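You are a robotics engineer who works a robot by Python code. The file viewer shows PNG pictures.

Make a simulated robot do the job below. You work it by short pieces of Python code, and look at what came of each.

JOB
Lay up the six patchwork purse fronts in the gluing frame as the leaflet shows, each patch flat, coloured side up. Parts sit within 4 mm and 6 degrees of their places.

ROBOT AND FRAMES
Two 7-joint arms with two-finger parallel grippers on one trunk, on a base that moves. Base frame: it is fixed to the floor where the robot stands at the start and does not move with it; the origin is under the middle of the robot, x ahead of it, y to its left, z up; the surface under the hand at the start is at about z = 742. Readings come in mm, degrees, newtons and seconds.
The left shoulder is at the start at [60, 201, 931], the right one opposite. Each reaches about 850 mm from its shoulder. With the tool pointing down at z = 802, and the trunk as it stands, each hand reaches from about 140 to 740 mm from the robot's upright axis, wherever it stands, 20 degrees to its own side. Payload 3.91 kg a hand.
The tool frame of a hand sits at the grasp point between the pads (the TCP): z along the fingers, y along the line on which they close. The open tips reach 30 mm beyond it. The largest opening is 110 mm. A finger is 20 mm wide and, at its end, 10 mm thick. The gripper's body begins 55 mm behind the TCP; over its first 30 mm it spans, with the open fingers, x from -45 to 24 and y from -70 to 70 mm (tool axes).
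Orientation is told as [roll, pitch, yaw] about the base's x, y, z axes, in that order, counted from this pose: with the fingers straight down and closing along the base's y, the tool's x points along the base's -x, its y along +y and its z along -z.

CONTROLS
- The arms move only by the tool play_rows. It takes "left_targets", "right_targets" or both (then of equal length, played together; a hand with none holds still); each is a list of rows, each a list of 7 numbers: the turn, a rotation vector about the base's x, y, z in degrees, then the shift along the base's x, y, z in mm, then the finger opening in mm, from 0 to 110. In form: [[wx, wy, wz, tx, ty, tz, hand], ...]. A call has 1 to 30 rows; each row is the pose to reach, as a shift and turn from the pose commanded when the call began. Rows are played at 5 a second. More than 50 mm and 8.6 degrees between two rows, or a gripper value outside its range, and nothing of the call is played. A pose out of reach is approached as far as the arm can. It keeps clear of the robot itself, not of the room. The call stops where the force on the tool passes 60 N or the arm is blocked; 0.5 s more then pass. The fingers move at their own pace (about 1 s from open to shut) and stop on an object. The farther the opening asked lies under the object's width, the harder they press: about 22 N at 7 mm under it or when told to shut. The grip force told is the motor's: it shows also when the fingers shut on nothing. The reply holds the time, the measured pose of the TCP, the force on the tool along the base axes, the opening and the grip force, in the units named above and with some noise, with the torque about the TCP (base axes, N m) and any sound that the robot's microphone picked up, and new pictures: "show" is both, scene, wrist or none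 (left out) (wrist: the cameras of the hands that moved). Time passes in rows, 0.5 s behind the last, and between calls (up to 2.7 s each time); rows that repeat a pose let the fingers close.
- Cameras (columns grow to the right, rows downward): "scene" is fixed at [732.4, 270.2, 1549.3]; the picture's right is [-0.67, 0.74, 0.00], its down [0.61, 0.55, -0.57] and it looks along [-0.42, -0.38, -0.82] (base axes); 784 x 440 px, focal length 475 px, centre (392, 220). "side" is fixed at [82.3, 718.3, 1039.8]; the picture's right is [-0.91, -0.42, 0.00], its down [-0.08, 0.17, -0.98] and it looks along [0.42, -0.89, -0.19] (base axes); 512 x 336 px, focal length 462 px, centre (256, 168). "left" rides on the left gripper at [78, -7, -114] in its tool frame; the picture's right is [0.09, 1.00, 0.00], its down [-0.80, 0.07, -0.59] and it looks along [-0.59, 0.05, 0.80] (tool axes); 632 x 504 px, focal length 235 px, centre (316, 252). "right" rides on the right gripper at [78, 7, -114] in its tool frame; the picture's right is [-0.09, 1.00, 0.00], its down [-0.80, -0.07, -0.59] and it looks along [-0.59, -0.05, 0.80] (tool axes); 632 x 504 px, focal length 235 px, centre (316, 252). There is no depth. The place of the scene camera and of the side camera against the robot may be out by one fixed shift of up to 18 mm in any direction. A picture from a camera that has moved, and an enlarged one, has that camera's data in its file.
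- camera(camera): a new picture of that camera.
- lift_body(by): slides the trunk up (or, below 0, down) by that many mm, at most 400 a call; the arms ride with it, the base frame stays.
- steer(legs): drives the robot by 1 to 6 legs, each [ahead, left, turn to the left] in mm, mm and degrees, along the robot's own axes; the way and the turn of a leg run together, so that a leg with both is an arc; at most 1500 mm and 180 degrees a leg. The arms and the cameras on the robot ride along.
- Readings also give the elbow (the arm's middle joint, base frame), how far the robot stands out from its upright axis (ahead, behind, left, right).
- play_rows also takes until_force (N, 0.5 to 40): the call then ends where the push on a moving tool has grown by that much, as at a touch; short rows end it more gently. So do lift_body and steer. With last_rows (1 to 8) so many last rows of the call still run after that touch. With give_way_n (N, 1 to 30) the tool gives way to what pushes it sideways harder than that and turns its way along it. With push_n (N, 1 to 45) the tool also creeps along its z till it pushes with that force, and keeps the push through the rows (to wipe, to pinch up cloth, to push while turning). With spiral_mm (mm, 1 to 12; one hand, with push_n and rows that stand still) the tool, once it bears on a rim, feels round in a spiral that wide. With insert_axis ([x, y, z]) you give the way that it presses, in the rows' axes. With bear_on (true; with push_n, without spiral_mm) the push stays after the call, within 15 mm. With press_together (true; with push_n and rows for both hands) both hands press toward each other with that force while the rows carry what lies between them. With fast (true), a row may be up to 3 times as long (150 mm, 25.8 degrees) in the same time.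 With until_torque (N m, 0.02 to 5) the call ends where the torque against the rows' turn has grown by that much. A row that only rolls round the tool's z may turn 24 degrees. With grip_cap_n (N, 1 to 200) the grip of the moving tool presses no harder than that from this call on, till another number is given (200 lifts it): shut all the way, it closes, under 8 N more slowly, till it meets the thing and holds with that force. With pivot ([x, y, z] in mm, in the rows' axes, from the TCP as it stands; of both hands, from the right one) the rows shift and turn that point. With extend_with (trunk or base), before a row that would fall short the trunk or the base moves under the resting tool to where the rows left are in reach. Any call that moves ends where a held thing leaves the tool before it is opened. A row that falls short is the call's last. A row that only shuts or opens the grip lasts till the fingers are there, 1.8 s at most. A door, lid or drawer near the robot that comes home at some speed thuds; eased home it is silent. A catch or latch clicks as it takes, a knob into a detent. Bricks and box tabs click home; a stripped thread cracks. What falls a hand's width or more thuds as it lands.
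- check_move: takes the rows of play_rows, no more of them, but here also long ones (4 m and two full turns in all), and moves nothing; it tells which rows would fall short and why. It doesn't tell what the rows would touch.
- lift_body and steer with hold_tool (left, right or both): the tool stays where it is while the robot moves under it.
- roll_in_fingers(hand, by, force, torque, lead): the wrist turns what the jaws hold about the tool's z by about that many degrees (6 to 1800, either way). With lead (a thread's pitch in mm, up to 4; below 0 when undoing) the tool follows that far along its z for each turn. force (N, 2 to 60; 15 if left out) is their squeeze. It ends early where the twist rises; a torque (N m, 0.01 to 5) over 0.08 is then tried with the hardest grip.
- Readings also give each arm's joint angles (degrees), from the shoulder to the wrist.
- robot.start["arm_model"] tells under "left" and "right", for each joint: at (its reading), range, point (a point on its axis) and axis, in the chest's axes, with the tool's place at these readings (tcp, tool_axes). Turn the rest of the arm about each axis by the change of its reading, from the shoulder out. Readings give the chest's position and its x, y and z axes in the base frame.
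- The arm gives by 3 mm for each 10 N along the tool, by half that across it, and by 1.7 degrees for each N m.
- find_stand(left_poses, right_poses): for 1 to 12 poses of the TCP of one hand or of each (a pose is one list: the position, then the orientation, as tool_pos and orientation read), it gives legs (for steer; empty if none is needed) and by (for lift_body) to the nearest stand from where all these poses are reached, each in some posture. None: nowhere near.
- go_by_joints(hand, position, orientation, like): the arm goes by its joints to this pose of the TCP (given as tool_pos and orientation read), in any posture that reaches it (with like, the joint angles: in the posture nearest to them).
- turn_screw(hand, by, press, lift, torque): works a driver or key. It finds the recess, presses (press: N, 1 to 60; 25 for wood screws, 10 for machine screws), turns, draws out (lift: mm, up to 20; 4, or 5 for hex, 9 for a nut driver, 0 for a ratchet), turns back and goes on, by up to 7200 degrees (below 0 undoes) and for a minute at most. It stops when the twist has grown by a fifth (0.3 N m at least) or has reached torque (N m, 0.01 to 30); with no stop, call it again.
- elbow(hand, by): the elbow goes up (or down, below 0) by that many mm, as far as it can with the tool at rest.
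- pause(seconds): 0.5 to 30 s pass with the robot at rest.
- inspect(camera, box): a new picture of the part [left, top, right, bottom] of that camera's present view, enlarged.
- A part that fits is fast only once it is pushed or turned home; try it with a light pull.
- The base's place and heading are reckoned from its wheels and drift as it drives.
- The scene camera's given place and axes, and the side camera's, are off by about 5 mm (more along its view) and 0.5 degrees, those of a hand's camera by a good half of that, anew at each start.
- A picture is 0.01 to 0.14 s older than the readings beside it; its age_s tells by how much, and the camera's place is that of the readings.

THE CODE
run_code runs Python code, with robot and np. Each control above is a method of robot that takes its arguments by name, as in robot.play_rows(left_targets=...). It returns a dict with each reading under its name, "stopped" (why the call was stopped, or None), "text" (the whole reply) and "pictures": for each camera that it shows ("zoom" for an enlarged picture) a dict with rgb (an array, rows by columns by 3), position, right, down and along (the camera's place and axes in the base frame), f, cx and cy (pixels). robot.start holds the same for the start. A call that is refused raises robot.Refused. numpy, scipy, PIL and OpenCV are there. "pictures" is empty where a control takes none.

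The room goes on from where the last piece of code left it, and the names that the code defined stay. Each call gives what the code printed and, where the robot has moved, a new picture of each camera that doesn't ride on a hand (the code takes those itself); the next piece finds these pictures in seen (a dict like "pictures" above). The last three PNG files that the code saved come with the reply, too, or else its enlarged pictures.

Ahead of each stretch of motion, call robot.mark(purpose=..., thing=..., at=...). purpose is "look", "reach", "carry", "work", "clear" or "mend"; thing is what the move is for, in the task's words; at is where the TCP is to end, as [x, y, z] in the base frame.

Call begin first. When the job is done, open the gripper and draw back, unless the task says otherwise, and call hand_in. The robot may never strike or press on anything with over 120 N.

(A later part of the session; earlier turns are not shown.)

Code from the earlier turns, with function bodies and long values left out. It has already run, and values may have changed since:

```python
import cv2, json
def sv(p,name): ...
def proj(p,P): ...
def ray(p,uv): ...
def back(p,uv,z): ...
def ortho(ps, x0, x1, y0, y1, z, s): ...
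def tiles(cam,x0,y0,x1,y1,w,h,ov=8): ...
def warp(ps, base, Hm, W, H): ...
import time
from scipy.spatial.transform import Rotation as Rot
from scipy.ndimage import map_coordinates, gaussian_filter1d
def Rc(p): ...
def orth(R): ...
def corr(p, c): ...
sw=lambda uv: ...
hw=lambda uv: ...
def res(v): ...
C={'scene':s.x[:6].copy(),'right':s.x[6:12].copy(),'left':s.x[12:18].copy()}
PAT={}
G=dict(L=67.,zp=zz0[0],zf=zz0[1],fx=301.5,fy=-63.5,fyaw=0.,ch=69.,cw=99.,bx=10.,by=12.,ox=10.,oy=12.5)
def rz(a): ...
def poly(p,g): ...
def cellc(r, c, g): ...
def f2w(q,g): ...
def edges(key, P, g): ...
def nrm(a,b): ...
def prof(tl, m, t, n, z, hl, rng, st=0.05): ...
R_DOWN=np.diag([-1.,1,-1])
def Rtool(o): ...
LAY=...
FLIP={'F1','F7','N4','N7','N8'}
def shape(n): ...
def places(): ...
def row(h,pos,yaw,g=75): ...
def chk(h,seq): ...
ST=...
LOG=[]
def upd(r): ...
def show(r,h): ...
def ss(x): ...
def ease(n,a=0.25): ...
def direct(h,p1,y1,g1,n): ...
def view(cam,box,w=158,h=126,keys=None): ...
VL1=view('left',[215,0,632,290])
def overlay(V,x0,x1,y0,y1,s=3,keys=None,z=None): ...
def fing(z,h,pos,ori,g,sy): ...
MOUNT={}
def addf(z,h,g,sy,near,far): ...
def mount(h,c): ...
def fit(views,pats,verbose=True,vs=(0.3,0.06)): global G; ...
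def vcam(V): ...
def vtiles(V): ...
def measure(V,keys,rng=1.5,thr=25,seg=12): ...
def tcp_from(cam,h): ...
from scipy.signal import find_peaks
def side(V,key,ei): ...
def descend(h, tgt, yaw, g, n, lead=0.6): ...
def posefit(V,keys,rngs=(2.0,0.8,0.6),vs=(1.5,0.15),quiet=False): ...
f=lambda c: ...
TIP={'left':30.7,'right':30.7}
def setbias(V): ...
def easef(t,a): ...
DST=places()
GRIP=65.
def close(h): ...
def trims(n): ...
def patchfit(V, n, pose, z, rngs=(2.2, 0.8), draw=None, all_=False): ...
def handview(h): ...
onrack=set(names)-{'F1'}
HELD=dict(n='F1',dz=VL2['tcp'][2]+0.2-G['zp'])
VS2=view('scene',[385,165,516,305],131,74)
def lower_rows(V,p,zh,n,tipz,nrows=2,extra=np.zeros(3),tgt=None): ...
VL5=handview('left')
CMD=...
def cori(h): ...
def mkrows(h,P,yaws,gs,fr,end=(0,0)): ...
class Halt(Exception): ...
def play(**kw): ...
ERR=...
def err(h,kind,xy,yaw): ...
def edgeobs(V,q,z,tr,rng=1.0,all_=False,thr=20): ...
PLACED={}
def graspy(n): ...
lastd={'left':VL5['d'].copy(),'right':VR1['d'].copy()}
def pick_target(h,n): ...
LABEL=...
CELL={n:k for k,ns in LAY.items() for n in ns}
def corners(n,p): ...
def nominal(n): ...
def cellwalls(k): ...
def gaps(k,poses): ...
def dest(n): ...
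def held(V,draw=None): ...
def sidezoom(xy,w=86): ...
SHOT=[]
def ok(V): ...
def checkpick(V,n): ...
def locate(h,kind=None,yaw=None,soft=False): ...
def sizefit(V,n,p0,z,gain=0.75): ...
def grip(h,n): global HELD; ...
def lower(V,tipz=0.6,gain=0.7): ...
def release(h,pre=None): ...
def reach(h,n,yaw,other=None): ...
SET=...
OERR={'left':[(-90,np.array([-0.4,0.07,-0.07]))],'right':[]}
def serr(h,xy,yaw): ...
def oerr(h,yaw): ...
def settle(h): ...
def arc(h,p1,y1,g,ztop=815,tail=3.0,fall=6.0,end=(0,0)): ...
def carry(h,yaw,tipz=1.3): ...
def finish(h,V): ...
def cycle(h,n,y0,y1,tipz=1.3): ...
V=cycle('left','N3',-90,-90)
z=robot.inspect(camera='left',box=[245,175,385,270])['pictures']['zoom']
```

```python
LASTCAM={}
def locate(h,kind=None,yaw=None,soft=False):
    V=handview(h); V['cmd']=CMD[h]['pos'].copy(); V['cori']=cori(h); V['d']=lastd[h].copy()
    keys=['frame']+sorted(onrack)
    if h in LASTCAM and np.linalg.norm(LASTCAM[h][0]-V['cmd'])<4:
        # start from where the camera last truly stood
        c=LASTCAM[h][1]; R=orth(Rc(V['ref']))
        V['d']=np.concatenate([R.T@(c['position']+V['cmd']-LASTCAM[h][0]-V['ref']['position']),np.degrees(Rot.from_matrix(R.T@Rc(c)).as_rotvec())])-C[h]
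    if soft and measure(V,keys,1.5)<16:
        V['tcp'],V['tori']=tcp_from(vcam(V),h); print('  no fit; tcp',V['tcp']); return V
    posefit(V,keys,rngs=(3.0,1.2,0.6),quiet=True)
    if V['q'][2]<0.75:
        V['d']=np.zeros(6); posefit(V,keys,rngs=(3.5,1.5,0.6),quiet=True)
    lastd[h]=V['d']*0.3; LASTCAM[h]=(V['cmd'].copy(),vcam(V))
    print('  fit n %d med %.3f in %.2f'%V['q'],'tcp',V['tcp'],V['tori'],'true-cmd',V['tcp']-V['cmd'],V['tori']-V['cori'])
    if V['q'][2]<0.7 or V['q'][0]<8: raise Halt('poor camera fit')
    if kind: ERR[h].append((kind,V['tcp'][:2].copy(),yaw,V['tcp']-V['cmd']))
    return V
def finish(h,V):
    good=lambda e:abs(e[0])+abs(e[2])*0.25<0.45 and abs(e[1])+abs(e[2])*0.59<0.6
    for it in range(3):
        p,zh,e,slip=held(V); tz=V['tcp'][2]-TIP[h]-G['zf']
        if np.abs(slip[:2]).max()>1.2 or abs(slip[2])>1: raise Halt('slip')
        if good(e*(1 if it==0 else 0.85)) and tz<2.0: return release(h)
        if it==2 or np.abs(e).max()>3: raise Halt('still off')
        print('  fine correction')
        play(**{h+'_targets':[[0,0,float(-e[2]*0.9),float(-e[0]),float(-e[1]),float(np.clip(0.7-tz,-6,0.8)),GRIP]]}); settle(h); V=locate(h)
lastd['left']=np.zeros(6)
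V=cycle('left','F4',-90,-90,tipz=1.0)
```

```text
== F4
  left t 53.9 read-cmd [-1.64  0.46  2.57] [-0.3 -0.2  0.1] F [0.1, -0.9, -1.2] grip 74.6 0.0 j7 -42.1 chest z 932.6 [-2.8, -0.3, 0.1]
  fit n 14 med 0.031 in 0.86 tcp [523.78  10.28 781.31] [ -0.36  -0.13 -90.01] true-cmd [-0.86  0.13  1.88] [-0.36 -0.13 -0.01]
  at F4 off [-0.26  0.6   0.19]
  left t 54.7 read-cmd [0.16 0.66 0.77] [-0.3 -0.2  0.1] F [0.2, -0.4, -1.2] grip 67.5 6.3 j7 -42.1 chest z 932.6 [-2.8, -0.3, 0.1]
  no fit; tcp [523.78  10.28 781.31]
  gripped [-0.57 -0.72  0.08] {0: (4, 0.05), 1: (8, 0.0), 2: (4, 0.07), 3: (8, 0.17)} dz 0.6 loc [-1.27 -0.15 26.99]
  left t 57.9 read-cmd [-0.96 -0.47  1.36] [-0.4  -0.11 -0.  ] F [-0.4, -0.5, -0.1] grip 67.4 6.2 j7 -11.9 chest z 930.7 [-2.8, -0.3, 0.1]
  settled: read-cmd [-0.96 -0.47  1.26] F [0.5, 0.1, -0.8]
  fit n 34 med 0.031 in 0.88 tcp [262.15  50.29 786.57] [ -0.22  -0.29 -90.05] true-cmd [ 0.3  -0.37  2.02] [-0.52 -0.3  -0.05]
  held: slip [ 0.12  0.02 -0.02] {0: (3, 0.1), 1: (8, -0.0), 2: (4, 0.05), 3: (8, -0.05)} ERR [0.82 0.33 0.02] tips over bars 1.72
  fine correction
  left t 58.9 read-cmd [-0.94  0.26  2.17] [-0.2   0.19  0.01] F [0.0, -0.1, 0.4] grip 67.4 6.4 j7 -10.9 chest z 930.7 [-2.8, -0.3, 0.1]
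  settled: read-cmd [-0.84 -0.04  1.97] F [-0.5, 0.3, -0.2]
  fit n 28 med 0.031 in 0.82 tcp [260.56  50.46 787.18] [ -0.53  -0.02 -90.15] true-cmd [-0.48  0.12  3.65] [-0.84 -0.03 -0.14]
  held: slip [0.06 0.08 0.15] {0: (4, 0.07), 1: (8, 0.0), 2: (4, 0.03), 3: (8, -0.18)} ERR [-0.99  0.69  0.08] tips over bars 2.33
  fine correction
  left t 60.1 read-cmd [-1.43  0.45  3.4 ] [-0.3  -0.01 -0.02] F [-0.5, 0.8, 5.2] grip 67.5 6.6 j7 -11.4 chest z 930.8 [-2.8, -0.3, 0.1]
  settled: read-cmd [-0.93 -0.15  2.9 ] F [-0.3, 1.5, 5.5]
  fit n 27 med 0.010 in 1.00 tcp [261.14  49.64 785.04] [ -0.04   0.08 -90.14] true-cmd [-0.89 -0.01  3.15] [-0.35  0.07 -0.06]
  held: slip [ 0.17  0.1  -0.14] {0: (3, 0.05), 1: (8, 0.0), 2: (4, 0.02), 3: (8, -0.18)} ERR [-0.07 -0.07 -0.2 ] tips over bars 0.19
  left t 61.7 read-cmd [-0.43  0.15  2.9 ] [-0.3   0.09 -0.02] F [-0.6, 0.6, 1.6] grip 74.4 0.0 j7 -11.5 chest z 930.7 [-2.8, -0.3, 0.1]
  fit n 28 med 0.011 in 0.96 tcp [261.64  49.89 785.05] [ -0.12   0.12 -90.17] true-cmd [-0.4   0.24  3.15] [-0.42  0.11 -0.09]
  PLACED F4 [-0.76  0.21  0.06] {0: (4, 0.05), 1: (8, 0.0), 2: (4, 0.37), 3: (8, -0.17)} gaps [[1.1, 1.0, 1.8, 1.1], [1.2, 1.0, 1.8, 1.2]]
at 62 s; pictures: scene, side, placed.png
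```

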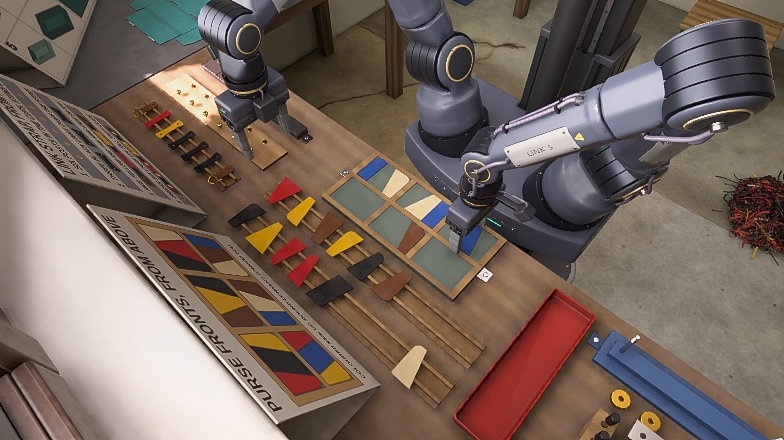

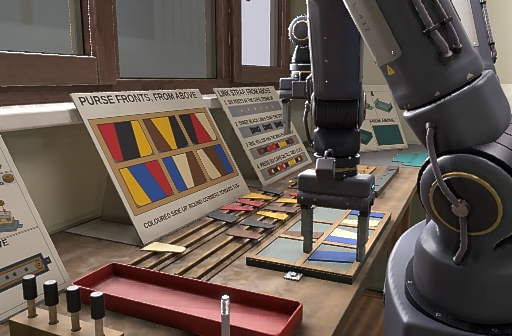

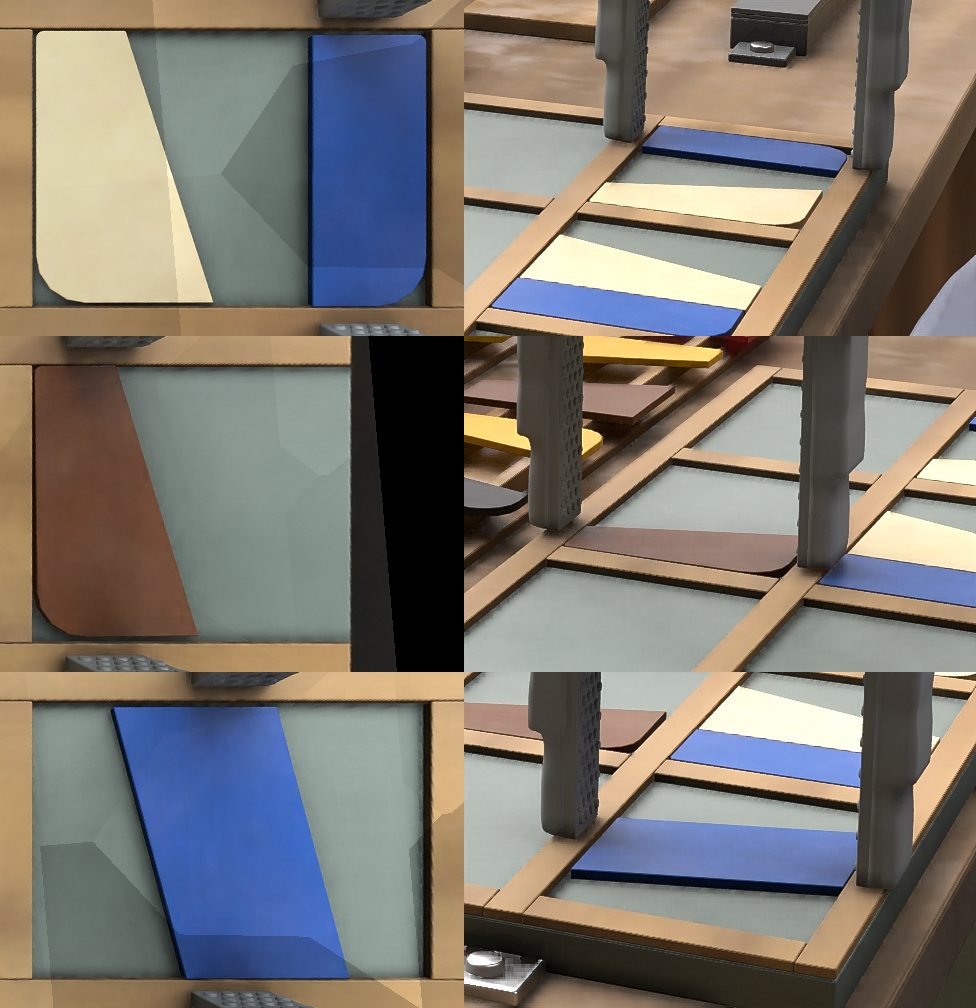

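```python
print(sizefit(V,'F4',PLACED['F4'],G['zf']+0.1,gain=1))
z=robot.inspect(camera='left',box=[240,170,390,280])['pictures']['zoom']; sv(cv2.resize(z['rgb'],None,fx=1.8,fy=1.8,interpolation=cv2.INTER_CUBIC),'b.png')
def dbg(V,name,z=None):
    cam=vcam(V); R=Rc(cam); c=V['tcp'] if 'tcp' in V else [300,-60]; s=4
    x1,y1=c[0]+190,c[1]+130; o=ortho(vtiles(V),x1-300,x1,y1-260,y1,G['zf'],s)
    for k,e,dc in V['obs']:
        a,b,zz,_,_=edges(k,PAT,G)[e]; D=R@dc; W=cam['position'][:2]+D[:2]*(zz-cam['position'][2])/D[2]; r_=(W-a)@nrm(a,b)[1]
        q=(int((y1-W[1])*s),int((x1-W[0])*s)); cv2.circle(o,q,3,(0,255,0) if abs(r_)<.1 else (255,0,0),-1)
        if abs(r_)>.05: cv2.putText(o,'%.2f'%r_,(q[0]+4,q[1]-4),0,0.45,(255,255,255),1)
    sv(o,name)
dbg(V,'a.png')
VS=view('scene',[410,200,541,274],131,74); VS['d']=VS2['d'].copy()
sv(ortho(vtiles(VS),215,310,-15,115,G['zf'],7),'c.png')
```

```text
(array([260.48,  49.13,   0.17]), {0: (4, -0.07), 1: (8, 0.0), 2: (4, -0.13), 3: (8, -0.32)}, np.float64(754.1316816355762))
at 62 s; pictures: b.png, a.png, c.png
```

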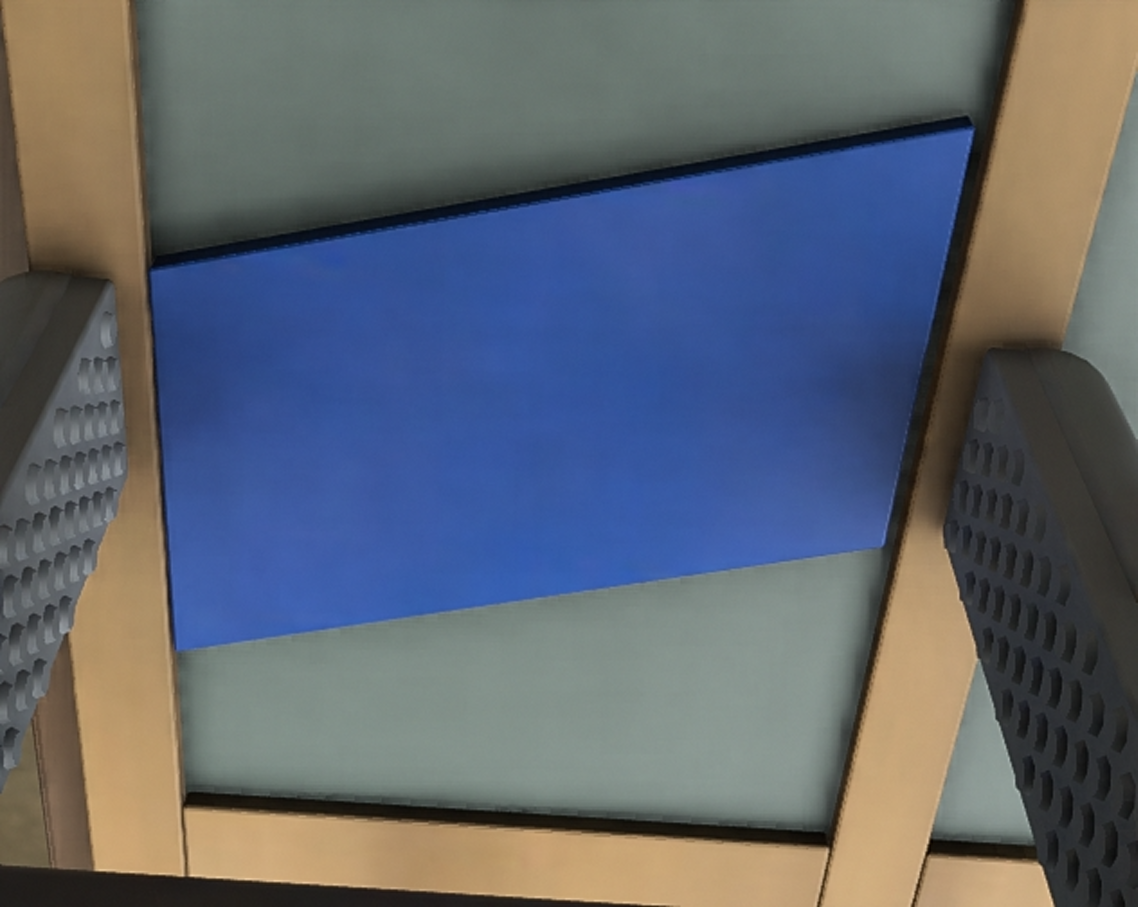

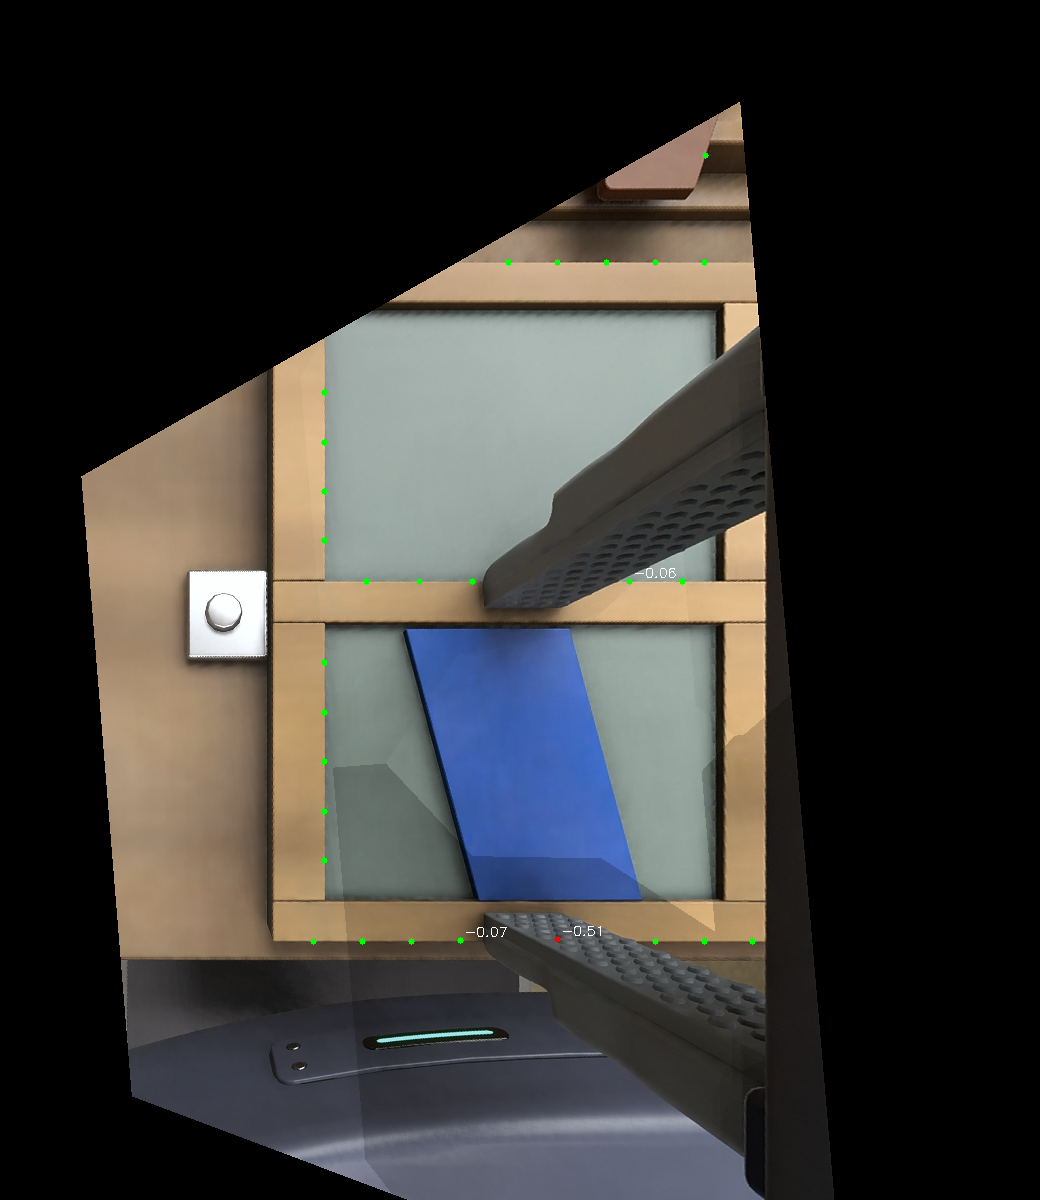

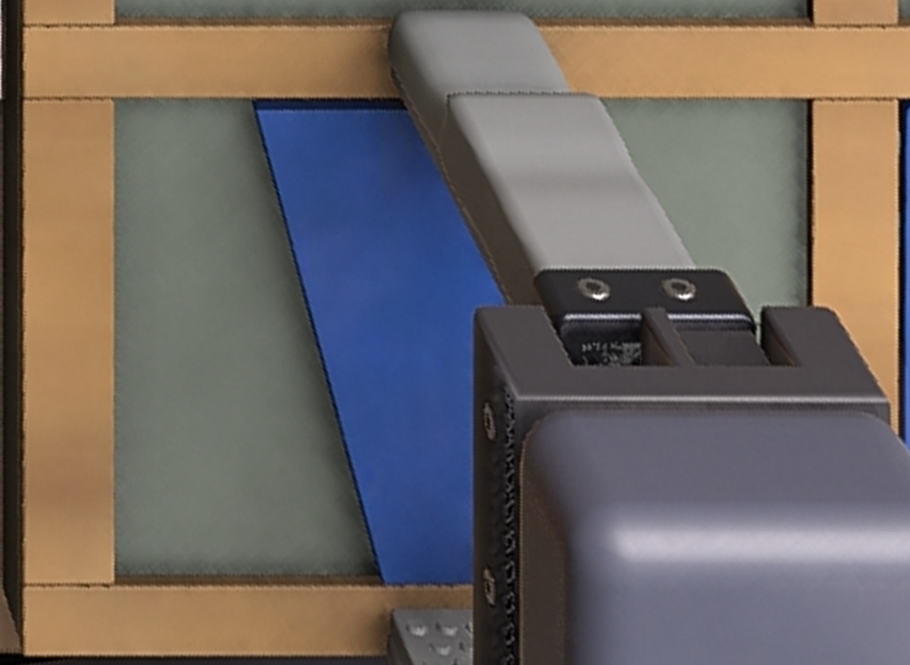

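```python
from scipy.spatial import ConvexHull
def occl(V):
    # polygons, in the camera's normalised picture, that the hand and what it holds cover
    h=V['cam']
    if h not in MOUNT: return []
    t,R=mount(h,C[h]); g=max(V.get('g',75),67.5); out=[]
    def hull(P):
        d=(np.array(P,float)-t)@R; q=d[:,:2]/d[:,2:]; return q[ConvexHull(q).vertices].astype(np.float32)
    for sy in (-1,1):
        out.append(hull([[x,sy*y,z] for x in (-12,12) for y,z in ((g/2-2,32),(g/2+12,32),(g/2+18,5),(g/2+20,-55),(g/2-2,-55))]))
    out.append(hull([[x,y,z] for x in (-45,26) for y in (-74,74) for z in (-53,-85)]))
    if V.get('held'):
        H=V['held']; n=H['n']; q=(poly(PAT[n],G)-PAT[n][:2])@rz(H['yaw']).T; q=q+np.sign(q)*2
        P=[R_DOWN@[a,b,0]+H['loc']+[0,0,dz] for a,b in q for dz in (-1,4)]; out.append(hull(P))
    return out
FB=0.2
def measure(V,keys,rng=1.5,thr=25,seg=8,facing=True):
    tl=vtiles(V); cam=vcam(V); R=Rc(cam); out=[]; oc=occl(V); V['sl']=[]
    for key in keys:
        for ei,(a,b,z,ta,tb) in enumerate(edges(key,PAT,G)):
            t,n=nrm(a,b); Ln=np.linalg.norm(b-a)-ta-tb
            if Ln<2: continue
            k=max(2,int(Ln/seg)) if Ln>10 else 1; hl=min(3,Ln/k/2)
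            for j in range(k):
                m=a+t*(ta+(j+.5)*Ln/k)
                d=cam['position']-[*m,z]; sl=(d[:2]@n)/d[2]
                if sl>0.02 and (key!='frame' or not facing): continue
                dc=(np.array([[*(m+t*u),z] for u in (-hl,0,hl)])-cam['position'])@R
                if dc[:,2].min()<20: continue
                dc=dc[:,:2]/dc[:,2:]
                if np.abs(dc[1]).max()>1.4 or any(cv2.pointPolygonTest(o,(float(q[0]),float(q[1])),False)>=0 for o in oc for q in dc): continue
                s,pr,mmpx=prof(tl,m,t,n,z,hl,rng+1)
                if s is None: continue
                gr=np.linalg.norm(gaussian_filter1d(pr,max(0.1,mmpx*0.6)/0.05,axis=0,order=1),axis=1)/0.05*(np.abs(s)<=rng+.3)
                pk,_=find_peaks(gr,height=max(0.35*gr.max(),thr/3/max(mmpx,.2)))
                if len(pk)==0: continue
                i=pk[0]
                for k2 in pk[1:]:
                    if s[k2]-s[pk[0]]<0.6 and gr[k2]>gr[i]: i=k2
                if abs(s[i])>rng+0.15: continue
                dd=0.5*(gr[i-1]-gr[i+1])/(gr[i-1]-2*gr[i]+gr[i+1])
                bias=FB*min(1,sl/0.15) if sl>0.02 else 0
                Pw=np.array([*(m+n*(s[i]+dd*0.05-bias)),z]); dc=R.T@(Pw-cam['position'])
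                out.append((key,ei,dc/dc[2])); V['sl'].append(sl)
    V['obs']=out; return len(out)
def resid(V):
    cam=vcam(V); R=Rc(cam); r=[]
    for k,e,dc in V['obs']:
        a,b,zz,_,_=edges(k,PAT,G)[e]; D=R@dc; W=cam['position'][:2]+D[:2]*(zz-cam['position'][2])/D[2]; r.append((W-a)@nrm(a,b)[1])
    return np.array(r)
FB=0
for W in (V,VL5,VL1):
    measure(W,['frame'],0.7); r_=resid(W); sl=np.array(W['sl'])
    print([(lo,int(((sl>lo)&(sl<=hi)).sum()),round(float(np.median(r_[(sl>lo)&(sl<=hi)])),2)) for lo,hi in ((-3,-.5),(-.5,0.02),(.02,.15),(.15,.3),(.3,.6),(.6,1),(1,3)) if ((sl>lo)&(sl<=hi)).any()])
FB=0.2
import copy
for trial in range(4):
    W=dict(V); W['d']=np.random.randn(6)*[1,1,1,.15,.15,.15]; t=time.time(); posefit(W,['frame']+sorted(onrack),rngs=(3,1.2,0.6)); print(time.time()-t)
dbg(W,'a.png')
```

```text
[(-3, 7, 0.01), (-0.5, 24, 0.0), (0.02, 17, 0.02), (0.15, 22, 0.0), (0.6, 9, -0.02)]
[(-3, 7, 0.01), (-0.5, 35, -0.0), (0.15, 30, 0.01), (0.3, 14, 0.14), (0.6, 7, -0.09)]
[(-3, 4, 0.01), (-0.5, 19, 0.02), (0.6, 6, 0.06), (1, 1, 0.14)]
posefit n 80 med 0.077 in 0.78 tcp [261.45  49.89 784.7 ] [  0.06   0.17 -90.15] bias [ 0.15 -0.09  0.1 ] [-0.06 -0.07  0.05]
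0.16149330139160156
posefit n 80 med 0.077 in 0.78 tcp [261.45  49.89 784.7 ] [  0.06   0.17 -90.15] bias [ 0.15 -0.09  0.1 ] [-0.06 -0.07  0.05]
0.16042447090148926
posefit n 80 med 0.077 in 0.78 tcp [261.45  49.89 784.7 ] [  0.06   0.17 -90.15] bias [ 0.15 -0.09  0.1 ] [-0.06 -0.07  0.05]
0.16367864608764648
posefit n 80 med 0.077 in 0.78 tcp [261.45  49.89 784.7 ] [  0.06   0.17 -90.15] bias [ 0.15 -0.09  0.1 ] [-0.06 -0.07  0.05]
0.1792128086090088
at 62 s; pictures: a.png
```

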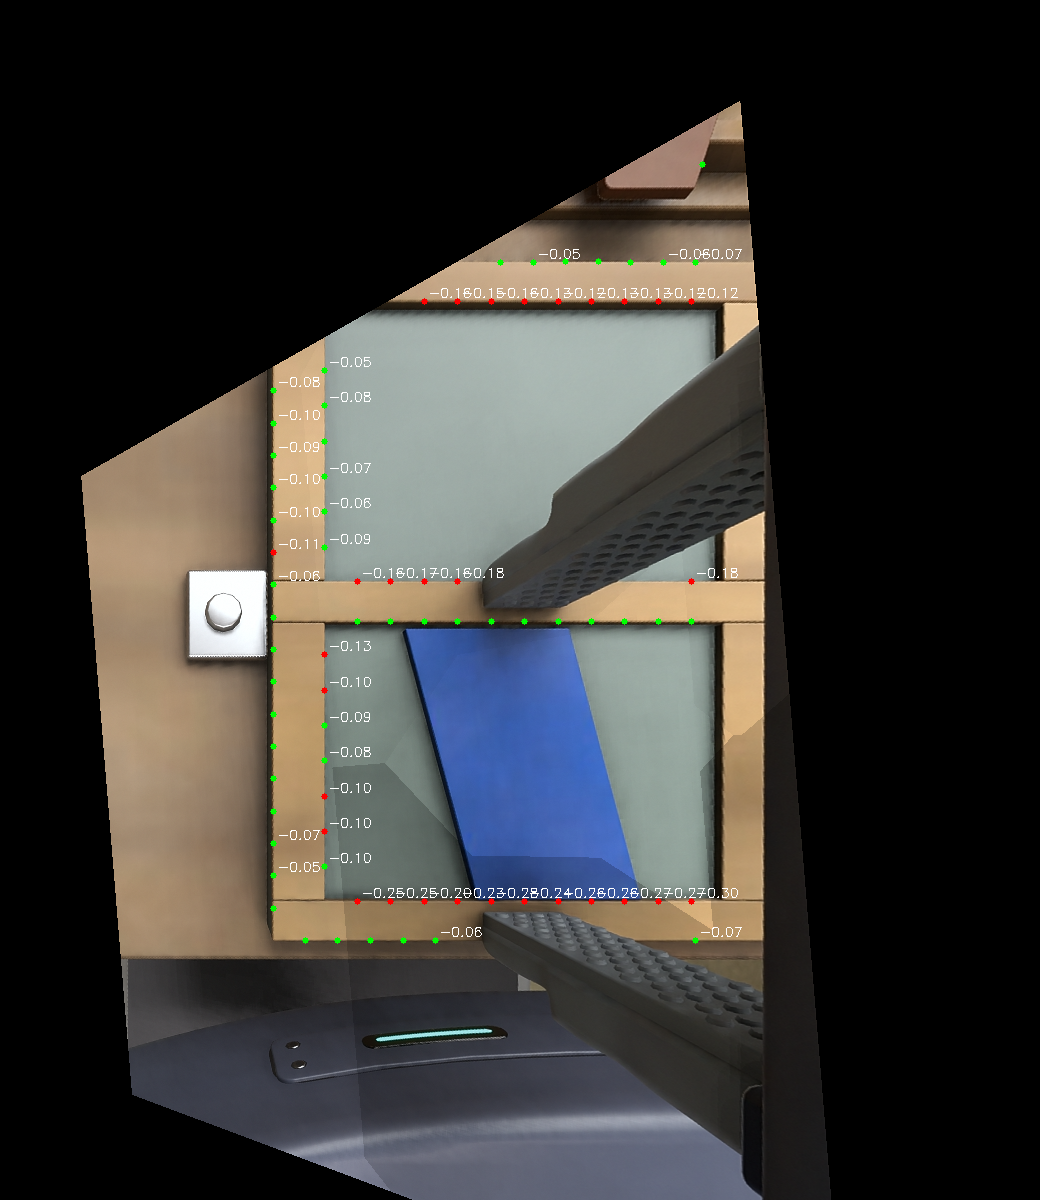

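```python
FB=0
def occl(V):
    h=V['cam']
    if h not in MOUNT: return []
    t,R=mount(h,C[h]); g=max(V.get('g',75),67.5); out=[]
    def hull(P):
        d=(np.array(P,float)-t)@R; q=d[:,:2]/d[:,2:]; return q[ConvexHull(q).vertices].astype(np.float32)
    for sy in (-1,1):
        out.append(hull([[x,sy*y,z] for x in (-12,12) for y,z in ((g/2-2,32),(g/2+12,32),(g/2+18,5),(g/2+20,-55),(g/2-2,-55))]))
    out.append(hull([[x,y,z] for x in (-45,17) for y in (-72,72) for z in (-55,-85)]))
    if V.get('held'):
        H=V['held']; n=H['n']; q=(poly(PAT[n],G)-PAT[n][:2])@rz(H['yaw']).T; q=q+np.sign(q)*2
        out.append(hull([R_DOWN@[a,b,0]+H['loc']+[0,0,dz] for a,b in q for dz in (-1,4)]))
    return out
def handview(h):
    T=tiles(h,70,0,560,280,185,147,ov=20)+[robot.inspect(camera=h,box=[237,160,395,286])['pictures']['zoom']]
    return dict(cam=h,ref=T[0],tiles=T,pos=ST[h]['pos'].copy(),ori=ST[h]['ori'].copy(),g=ST[h]['g'],held=HELD if (ST[h]['g']<68 and HELD['n'] not in PLACED) else None)
W=dict(V); posefit(W,['frame']+sorted(onrack),rngs=(3,1.2,0.6))
print(patchfit(W,'F4',PLACED['F4'],G['zf']+0.1)[0]-nominal('F4'))
HELD=dict(n='F4')
# left clears, right reaches
n=16; s=ease(n,0.35); i=np.arange(1,n+1)
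p0=CMD['left']['pos']; p1=np.array([340,390,1000.]); u=easef((i-1.5)/(n-1.5),0.35); w=np.sin(np.pi/2*i/n)**1.3
rl=mkrows('left',[np.array([*(p0[:2]+(p1-p0)[:2]*a),p0[2]+(p1-p0)[2]*b]) for a,b in zip(u,w)],[cori('left')[2]]*n,[75]*n,u)
t=pick_target('right','N9'); p0=CMD['right']['pos']; p1=t-err('right','pick',t[:2],90); u=ss(i/(n*0.6)); w=1-ss((n-i)/n)**1.3
rr_=mkrows('right',[np.array([*(p0[:2]+(p1-p0)[:2]*a),p0[2]+(p1-p0)[2]*b]) for a,b in zip(u,w)],cori('right')[2]+(90-cori('right')[2])*u,[75]*n,u)
print(np.array(rl)[:,3:6].T.round(0)); print(np.array(rr_)[:,3:6].T.round(1))
c=robot.check_move(left_targets=rl,right_targets=rr_)['text']; print(c)
if 'every row' in c:
    robot.mark(purpose='reach',thing='red patch',at=[float(x) for x in t])
    play(left_targets=rl,right_targets=rr_); lastd['right']=np.zeros(6)
    V=locate('right','pick',90); print(V['tcp']-t); Vr0=V
    sv(V['tiles'][-1],'a.png'); sv(cv2.resize(sidezoom(PAT['N9'][:2],70),None,fx=2,fy=2,interpolation=cv2.INTER_CUBIC),'b.png')
```

```text
posefit n 90 med 0.018 in 1.00 tcp [261.67  49.86 785.  ] [ -0.12   0.12 -90.16] bias [-0.07 -0.06 -0.2 ] [ 0.12 -0.02  0.06]
[-0.66  0.23  0.12]
[[  0.   0.   2.   5.  10.  17.  25.  33.  41.  49.  58.  65.  71.  75.  77.  78.]
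 [  0.   1.   8.  23.  44.  73. 108. 144. 180. 216. 252. 284. 309. 326. 337. 340.]
 [ 11.  26.  44.  63.  82. 102. 121. 139. 156. 172. 185. 197. 206. 213. 217. 218.]]
[[   0.     0.2    0.3    0.5    0.8    1.     1.2    1.3    1.4    1.4    1.4    1.4    1.4    1.4    1.4    1.4]
 [  -0.    -0.1   -0.3   -0.5   -0.7   -0.9   -1.    -1.2   -1.2   -1.2   -1.2   -1.2   -1.2   -1.2   -1.2   -1.2]
 [  -2.2   -8.3  -17.7  -29.7  -43.5  -58.4  -73.8  -89.  -103.3 -116.2 -127.4 -136.4 -143.  -147.3 -149.3 -149.8]]
every row is in reach
  left t 65.3 read-cmd [-0.8  0.4  1.9] [-0.1   0.   -0.12] F [-0.3, -0.4, 0.0] grip 74.5 0.0 j7 -105.0 chest z 929.7 [-2.8, -0.3, 0.1]
  right t 65.3 read-cmd [-0.69  0.78  0.08] [0.  0.1 0. ] F [-0.3, -0.6, 0.4] grip 75.0 0.0 j7 -81.3 chest z 929.7 [-2.8, -0.3, 0.1]
  fit n 28 med 0.037 in 1.00 tcp [ 435.9  -302.8   781.08] [ 0.01  0.33 89.87] true-cmd [-0.98 -0.32  0.86] [ 0.01  0.33 -0.13]
[-0.33  0.88 -0.04]
at 65 s; pictures: scene, side, a.png, b.png
```

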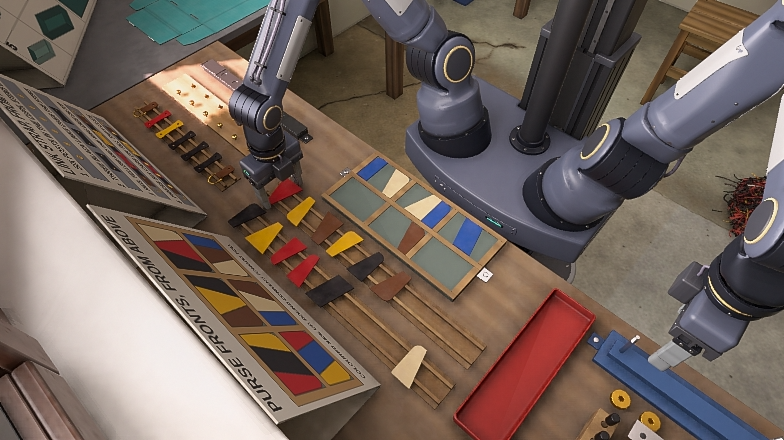

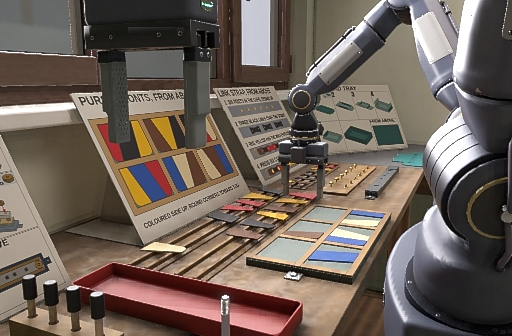

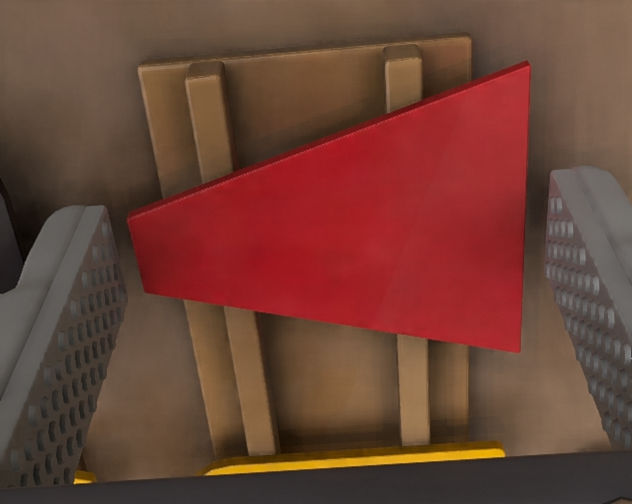

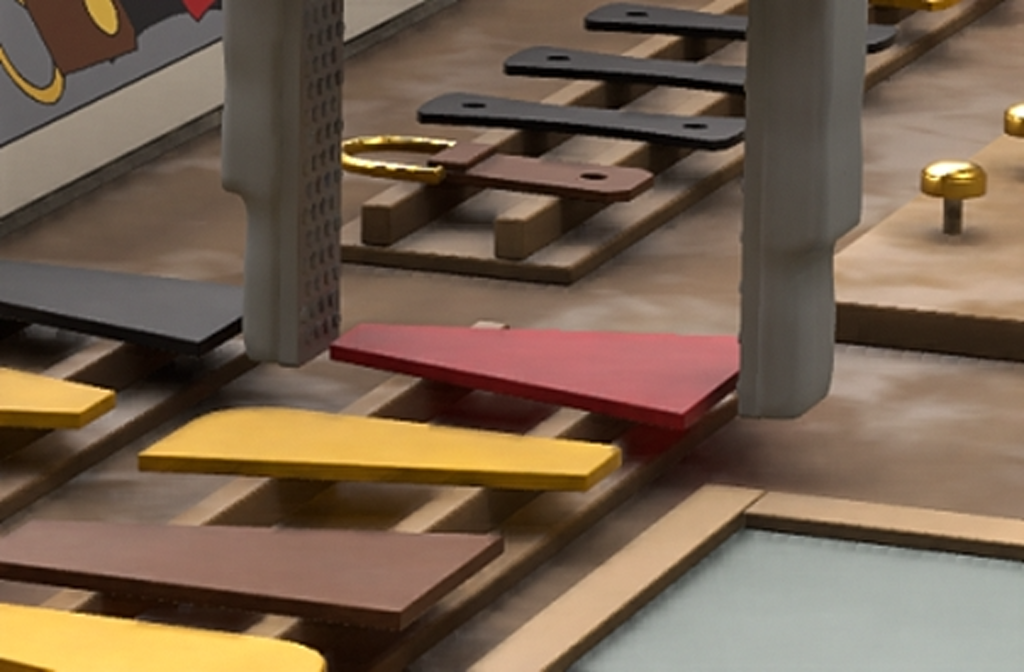

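```python
SET['right']=[(np.array([436.,-303.]),90,np.array([-0.8,-0.5,0.9]))]
OERR['right']=[(90,np.array([0.0,0.2,-0.1]))]
OPEN=70.8
def release(h):
    n=HELD['n']; d=dest(n)
    robot.mark(purpose='clear',thing=LABEL[n]+' patch',at=[float(x) for x in ST[h]['pos']])
    play(**{h+'_targets':[[0,0,0,0,0,0,OPEN]]}); V=locate(h)
    p,info=patchfit(V,n,[*d,nominal(n)[2]],G['zf']+0.1,rngs=(1.8,0.8))
    PLACED[n]=p; k=CELL[n]; P={m:PLACED.get(m,nominal(m)) for m in LAY[k]}
    e=p-[*d,nominal(n)[2]]
    print('  PLACED',n,e,info,'gaps',gaps(k,P).round(1).tolist())
    c=f2w(cellc(*k,G),G); o=ortho(vtiles(V),c[0]-42,c[0]+42,c[1]-58,c[1]+58,G['zf'],4)
    SHOT.append(np.hstack([o,sidezoom(c,70)])); sv(np.vstack(SHOT[-2:]),'placed.png')
    if abs(e[0])>1.0 or abs(e[1])>1.0 or abs(e[2])>1.2: raise Halt('check the patch')
    return V
checkpick(V,'N9'); grip('right','N9'); V=carry('right',90,tipz=1.8); V=finish('right',V)
```

```text
right t 66.4 read-cmd [-0.69 -1.52  0.58] [-0.2 -0.2 -0.1] F [0.7, -0.3, -0.1] grip 67.5 6.7 j7 -81.8 chest z 929.7 [-2.8, -0.3, 0.1]
  no fit; tcp [ 435.9  -302.8   781.08]
  gripped [-0.34  1.04 -0.12] {0: (2, 0.1), 1: (8, 0.23), 2: (6, 0.07), 3: (8, -0.0)} dz 0.29 loc [-0.08  0.   27.07]
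  right t 68.8 read-cmd [-1.03  0.97  0.15] [ 0.1  0.2 -0.2] F [1.1, 0.5, 0.4] grip 67.5 6.8 j7 -51.8 chest z 929.7 [-2.8, -0.3, 0.1]
  settled: read-cmd [-1.03  0.97  0.35] F [-0.3, 1.0, 0.4]
  fit n 115 med 0.044 in 0.91 tcp [ 340.83 -175.19  786.36] [-0.05 -0.01 89.92] true-cmd [-1.1  -0.42  0.61] [-0.05  0.19 -0.18]
  held: slip [0.03 0.04 0.01] {0: (2, 0.08), 1: (8, 0.3), 2: (6, 0.05), 3: (8, -0.0)} ERR [-0.24  0.13 -0.06] tips over bars 1.51
  right t 70.4 read-cmd [-0.53  1.27  0.45] [ 0.2  0.2 -0.2] F [0.1, -0.2, 0.5] grip 70.8 0.1 j7 -51.8 chest z 929.7 [-2.8, -0.3, 0.1]
  fit n 120 med 0.042 in 0.91 tcp [ 341.19 -174.59  786.22] [ 0.01  0.03 89.93] true-cmd [-0.74  0.19  0.47] [ 0.01  0.23 -0.17]
  PLACED N9 [ 0.1  -0.91 -1.02] {0: (2, -0.02), 1: (8, 0.05), 2: (6, -0.0), 3: (8, -0.0)} gaps [[1.1, 2.4, 0.3, 1.1], [1.1, 1.9, 0.8, 1.1]]
at 70 s; pictures: scene, side, placed.png
```

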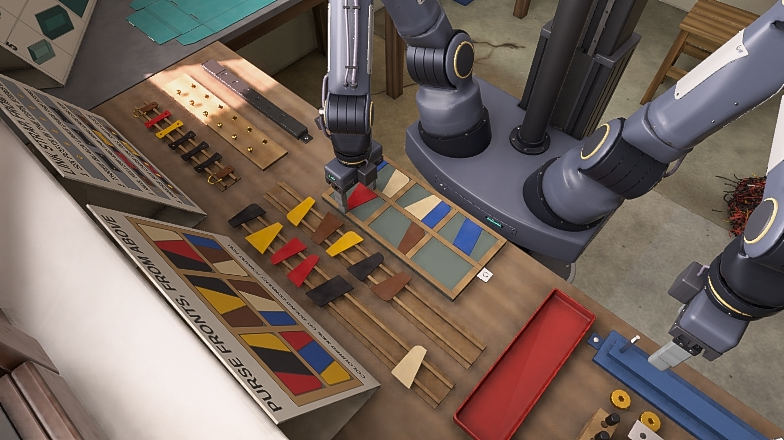

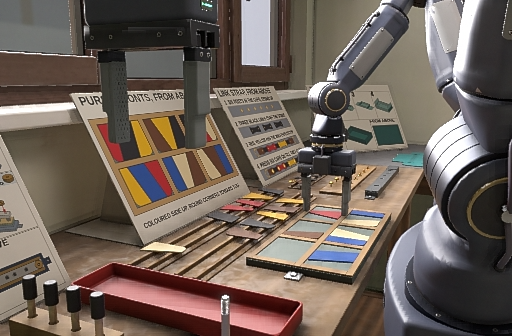

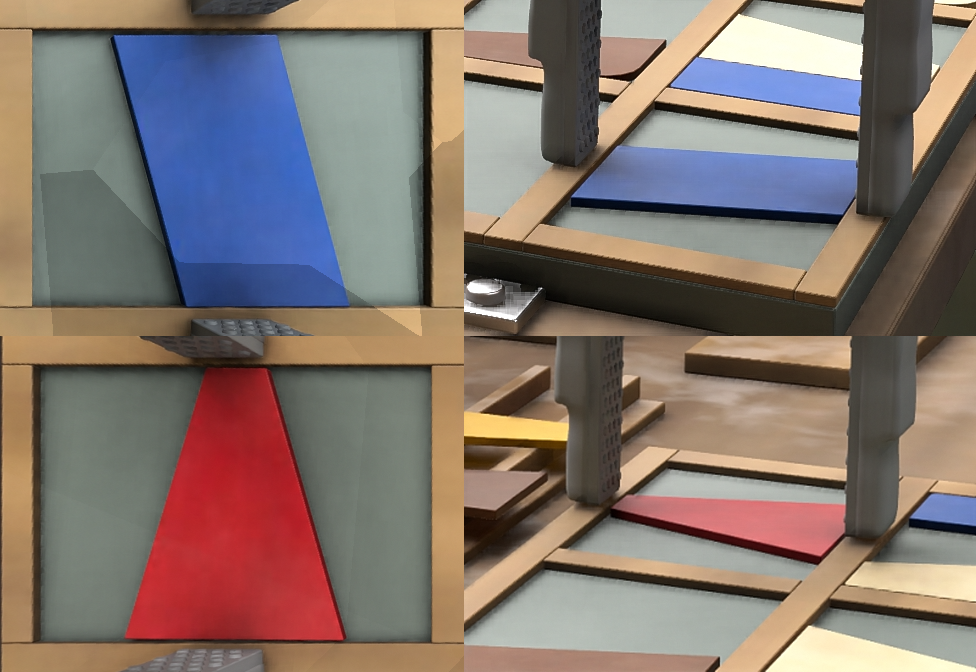

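```python
OPEN=75.; TIP['right']=31.5
def pick_target(h,n): return np.array([PAT[n][0],PAT[n][1]+graspy(n),G['zp']+28.4])
def nominal(n): return np.array([*f2w(DST[n],G),(180 if n in FLIP else 0)+G['fyaw']-0.6*PAT[n][2]])
V=cycle('right','F9',90,90,tipz=0.8)
```

```text
== F9
  right t 73.3 read-cmd [-0.1   0.66  1.06] [-0.3 -0.1 -0.2] F [0.0, 0.4, -0.4] grip 74.8 0.1 j7 -84.7 chest z 929.7 [-2.8, -0.3, 0.1]
  fit n 13 med 0.019 in 0.92 tcp [ 524.72 -312.32  781.98] [-0.2  -0.04 90.06] true-cmd [-0.17  0.04  0.74] [-0.2  -0.04  0.06]
  at F9 off [ 0.65  0.8  -0.14]
  right t 74.1 read-cmd [0.2  1.96 0.06] [-0.2 -0.1 -0.2] F [0.0, 0.6, 0.4] grip 67.7 6.2 j7 -84.7 chest z 929.7 [-2.8, -0.3, 0.1]
  no fit; tcp [ 524.72 -312.32  781.98]
  gripped [0.75 1.31 0.09] {0: (2, 0.07), 1: (6, 0.23), 2: (3, 0.0), 3: (8, -0.0)} dz 0.06 loc [-0.49 -0.   28.21]
  right t 77.8 read-cmd [-2.    1.91 -0.92] [-0.02 -0.01 -0.05] F [0.4, 0.7, -0.1] grip 67.6 6.5 j7 -38.3 chest z 929.7 [-2.8, -0.3, 0.1]
  settled: read-cmd [-2.    1.91 -0.82] F [0.1, -0.6, -0.4]
  fit n 126 med 0.027 in 0.92 tcp [340.77 -97.27 785.49] [-0.07 -0.11 89.96] true-cmd [-1.43  0.14  0.27] [-0.09  0.08  0.01]
  held: slip [ 0.01  0.02 -0.05] {0: (2, 0.13), 1: (6, 0.3), 2: (3, 0.1), 3: (8, -0.0)} ERR [-0.31  0.65  0.09] tips over bars 0.44
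  fine correction
  right t 79.1 read-cmd [-0.51  2.86  0.32] [-0.02 -0.11  0.03] F [-0.2, 0.0, -0.3] grip 67.6 6.7 j7 -38.4 chest z 929.7 [-2.8, -0.3, 0.1]
  settled: read-cmd [-0.51  2.86  0.32] F [0.1, 0.0, -0.3]
  fit n 127 med 0.027 in 0.91 tcp [340.82 -97.51 785.99] [-0.07 -0.12 89.96] true-cmd [-1.69  0.54  0.51] [-0.1   0.07  0.09]
  held: slip [ 0.01  0.03 -0.05] {0: (2, 0.13), 1: (6, 0.28), 2: (3, 0.05), 3: (8, -0.0)} ERR [-0.26  0.4   0.1 ] tips over bars 0.94
  right t 80.4 read-cmd [-0.51  2.46  0.22] [-0.02 -0.01  0.03] F [1.0, 0.5, -0.5] grip 74.6 0.0 j7 -38.5 chest z 929.7 [-2.8, -0.3, 0.1]
  fit n 147 med 0.029 in 0.91 tcp [340.82 -97.95 785.97] [-0.02 -0.09 89.97] true-cmd [-1.69  0.1   0.49] [-0.04  0.1   0.1 ]
  PLACED F9 [-0.07  0.17 -0.38] {0: (2, -0.0), 1: (6, 0.02), 2: (3, -0.2), 3: (8, 0.0)} gaps [[0.6, 1.6, 1.8, 0.7], [1.2, 0.8, 1.0, 1.4]]
at 80 s; pictures: scene, side, placed.png
```

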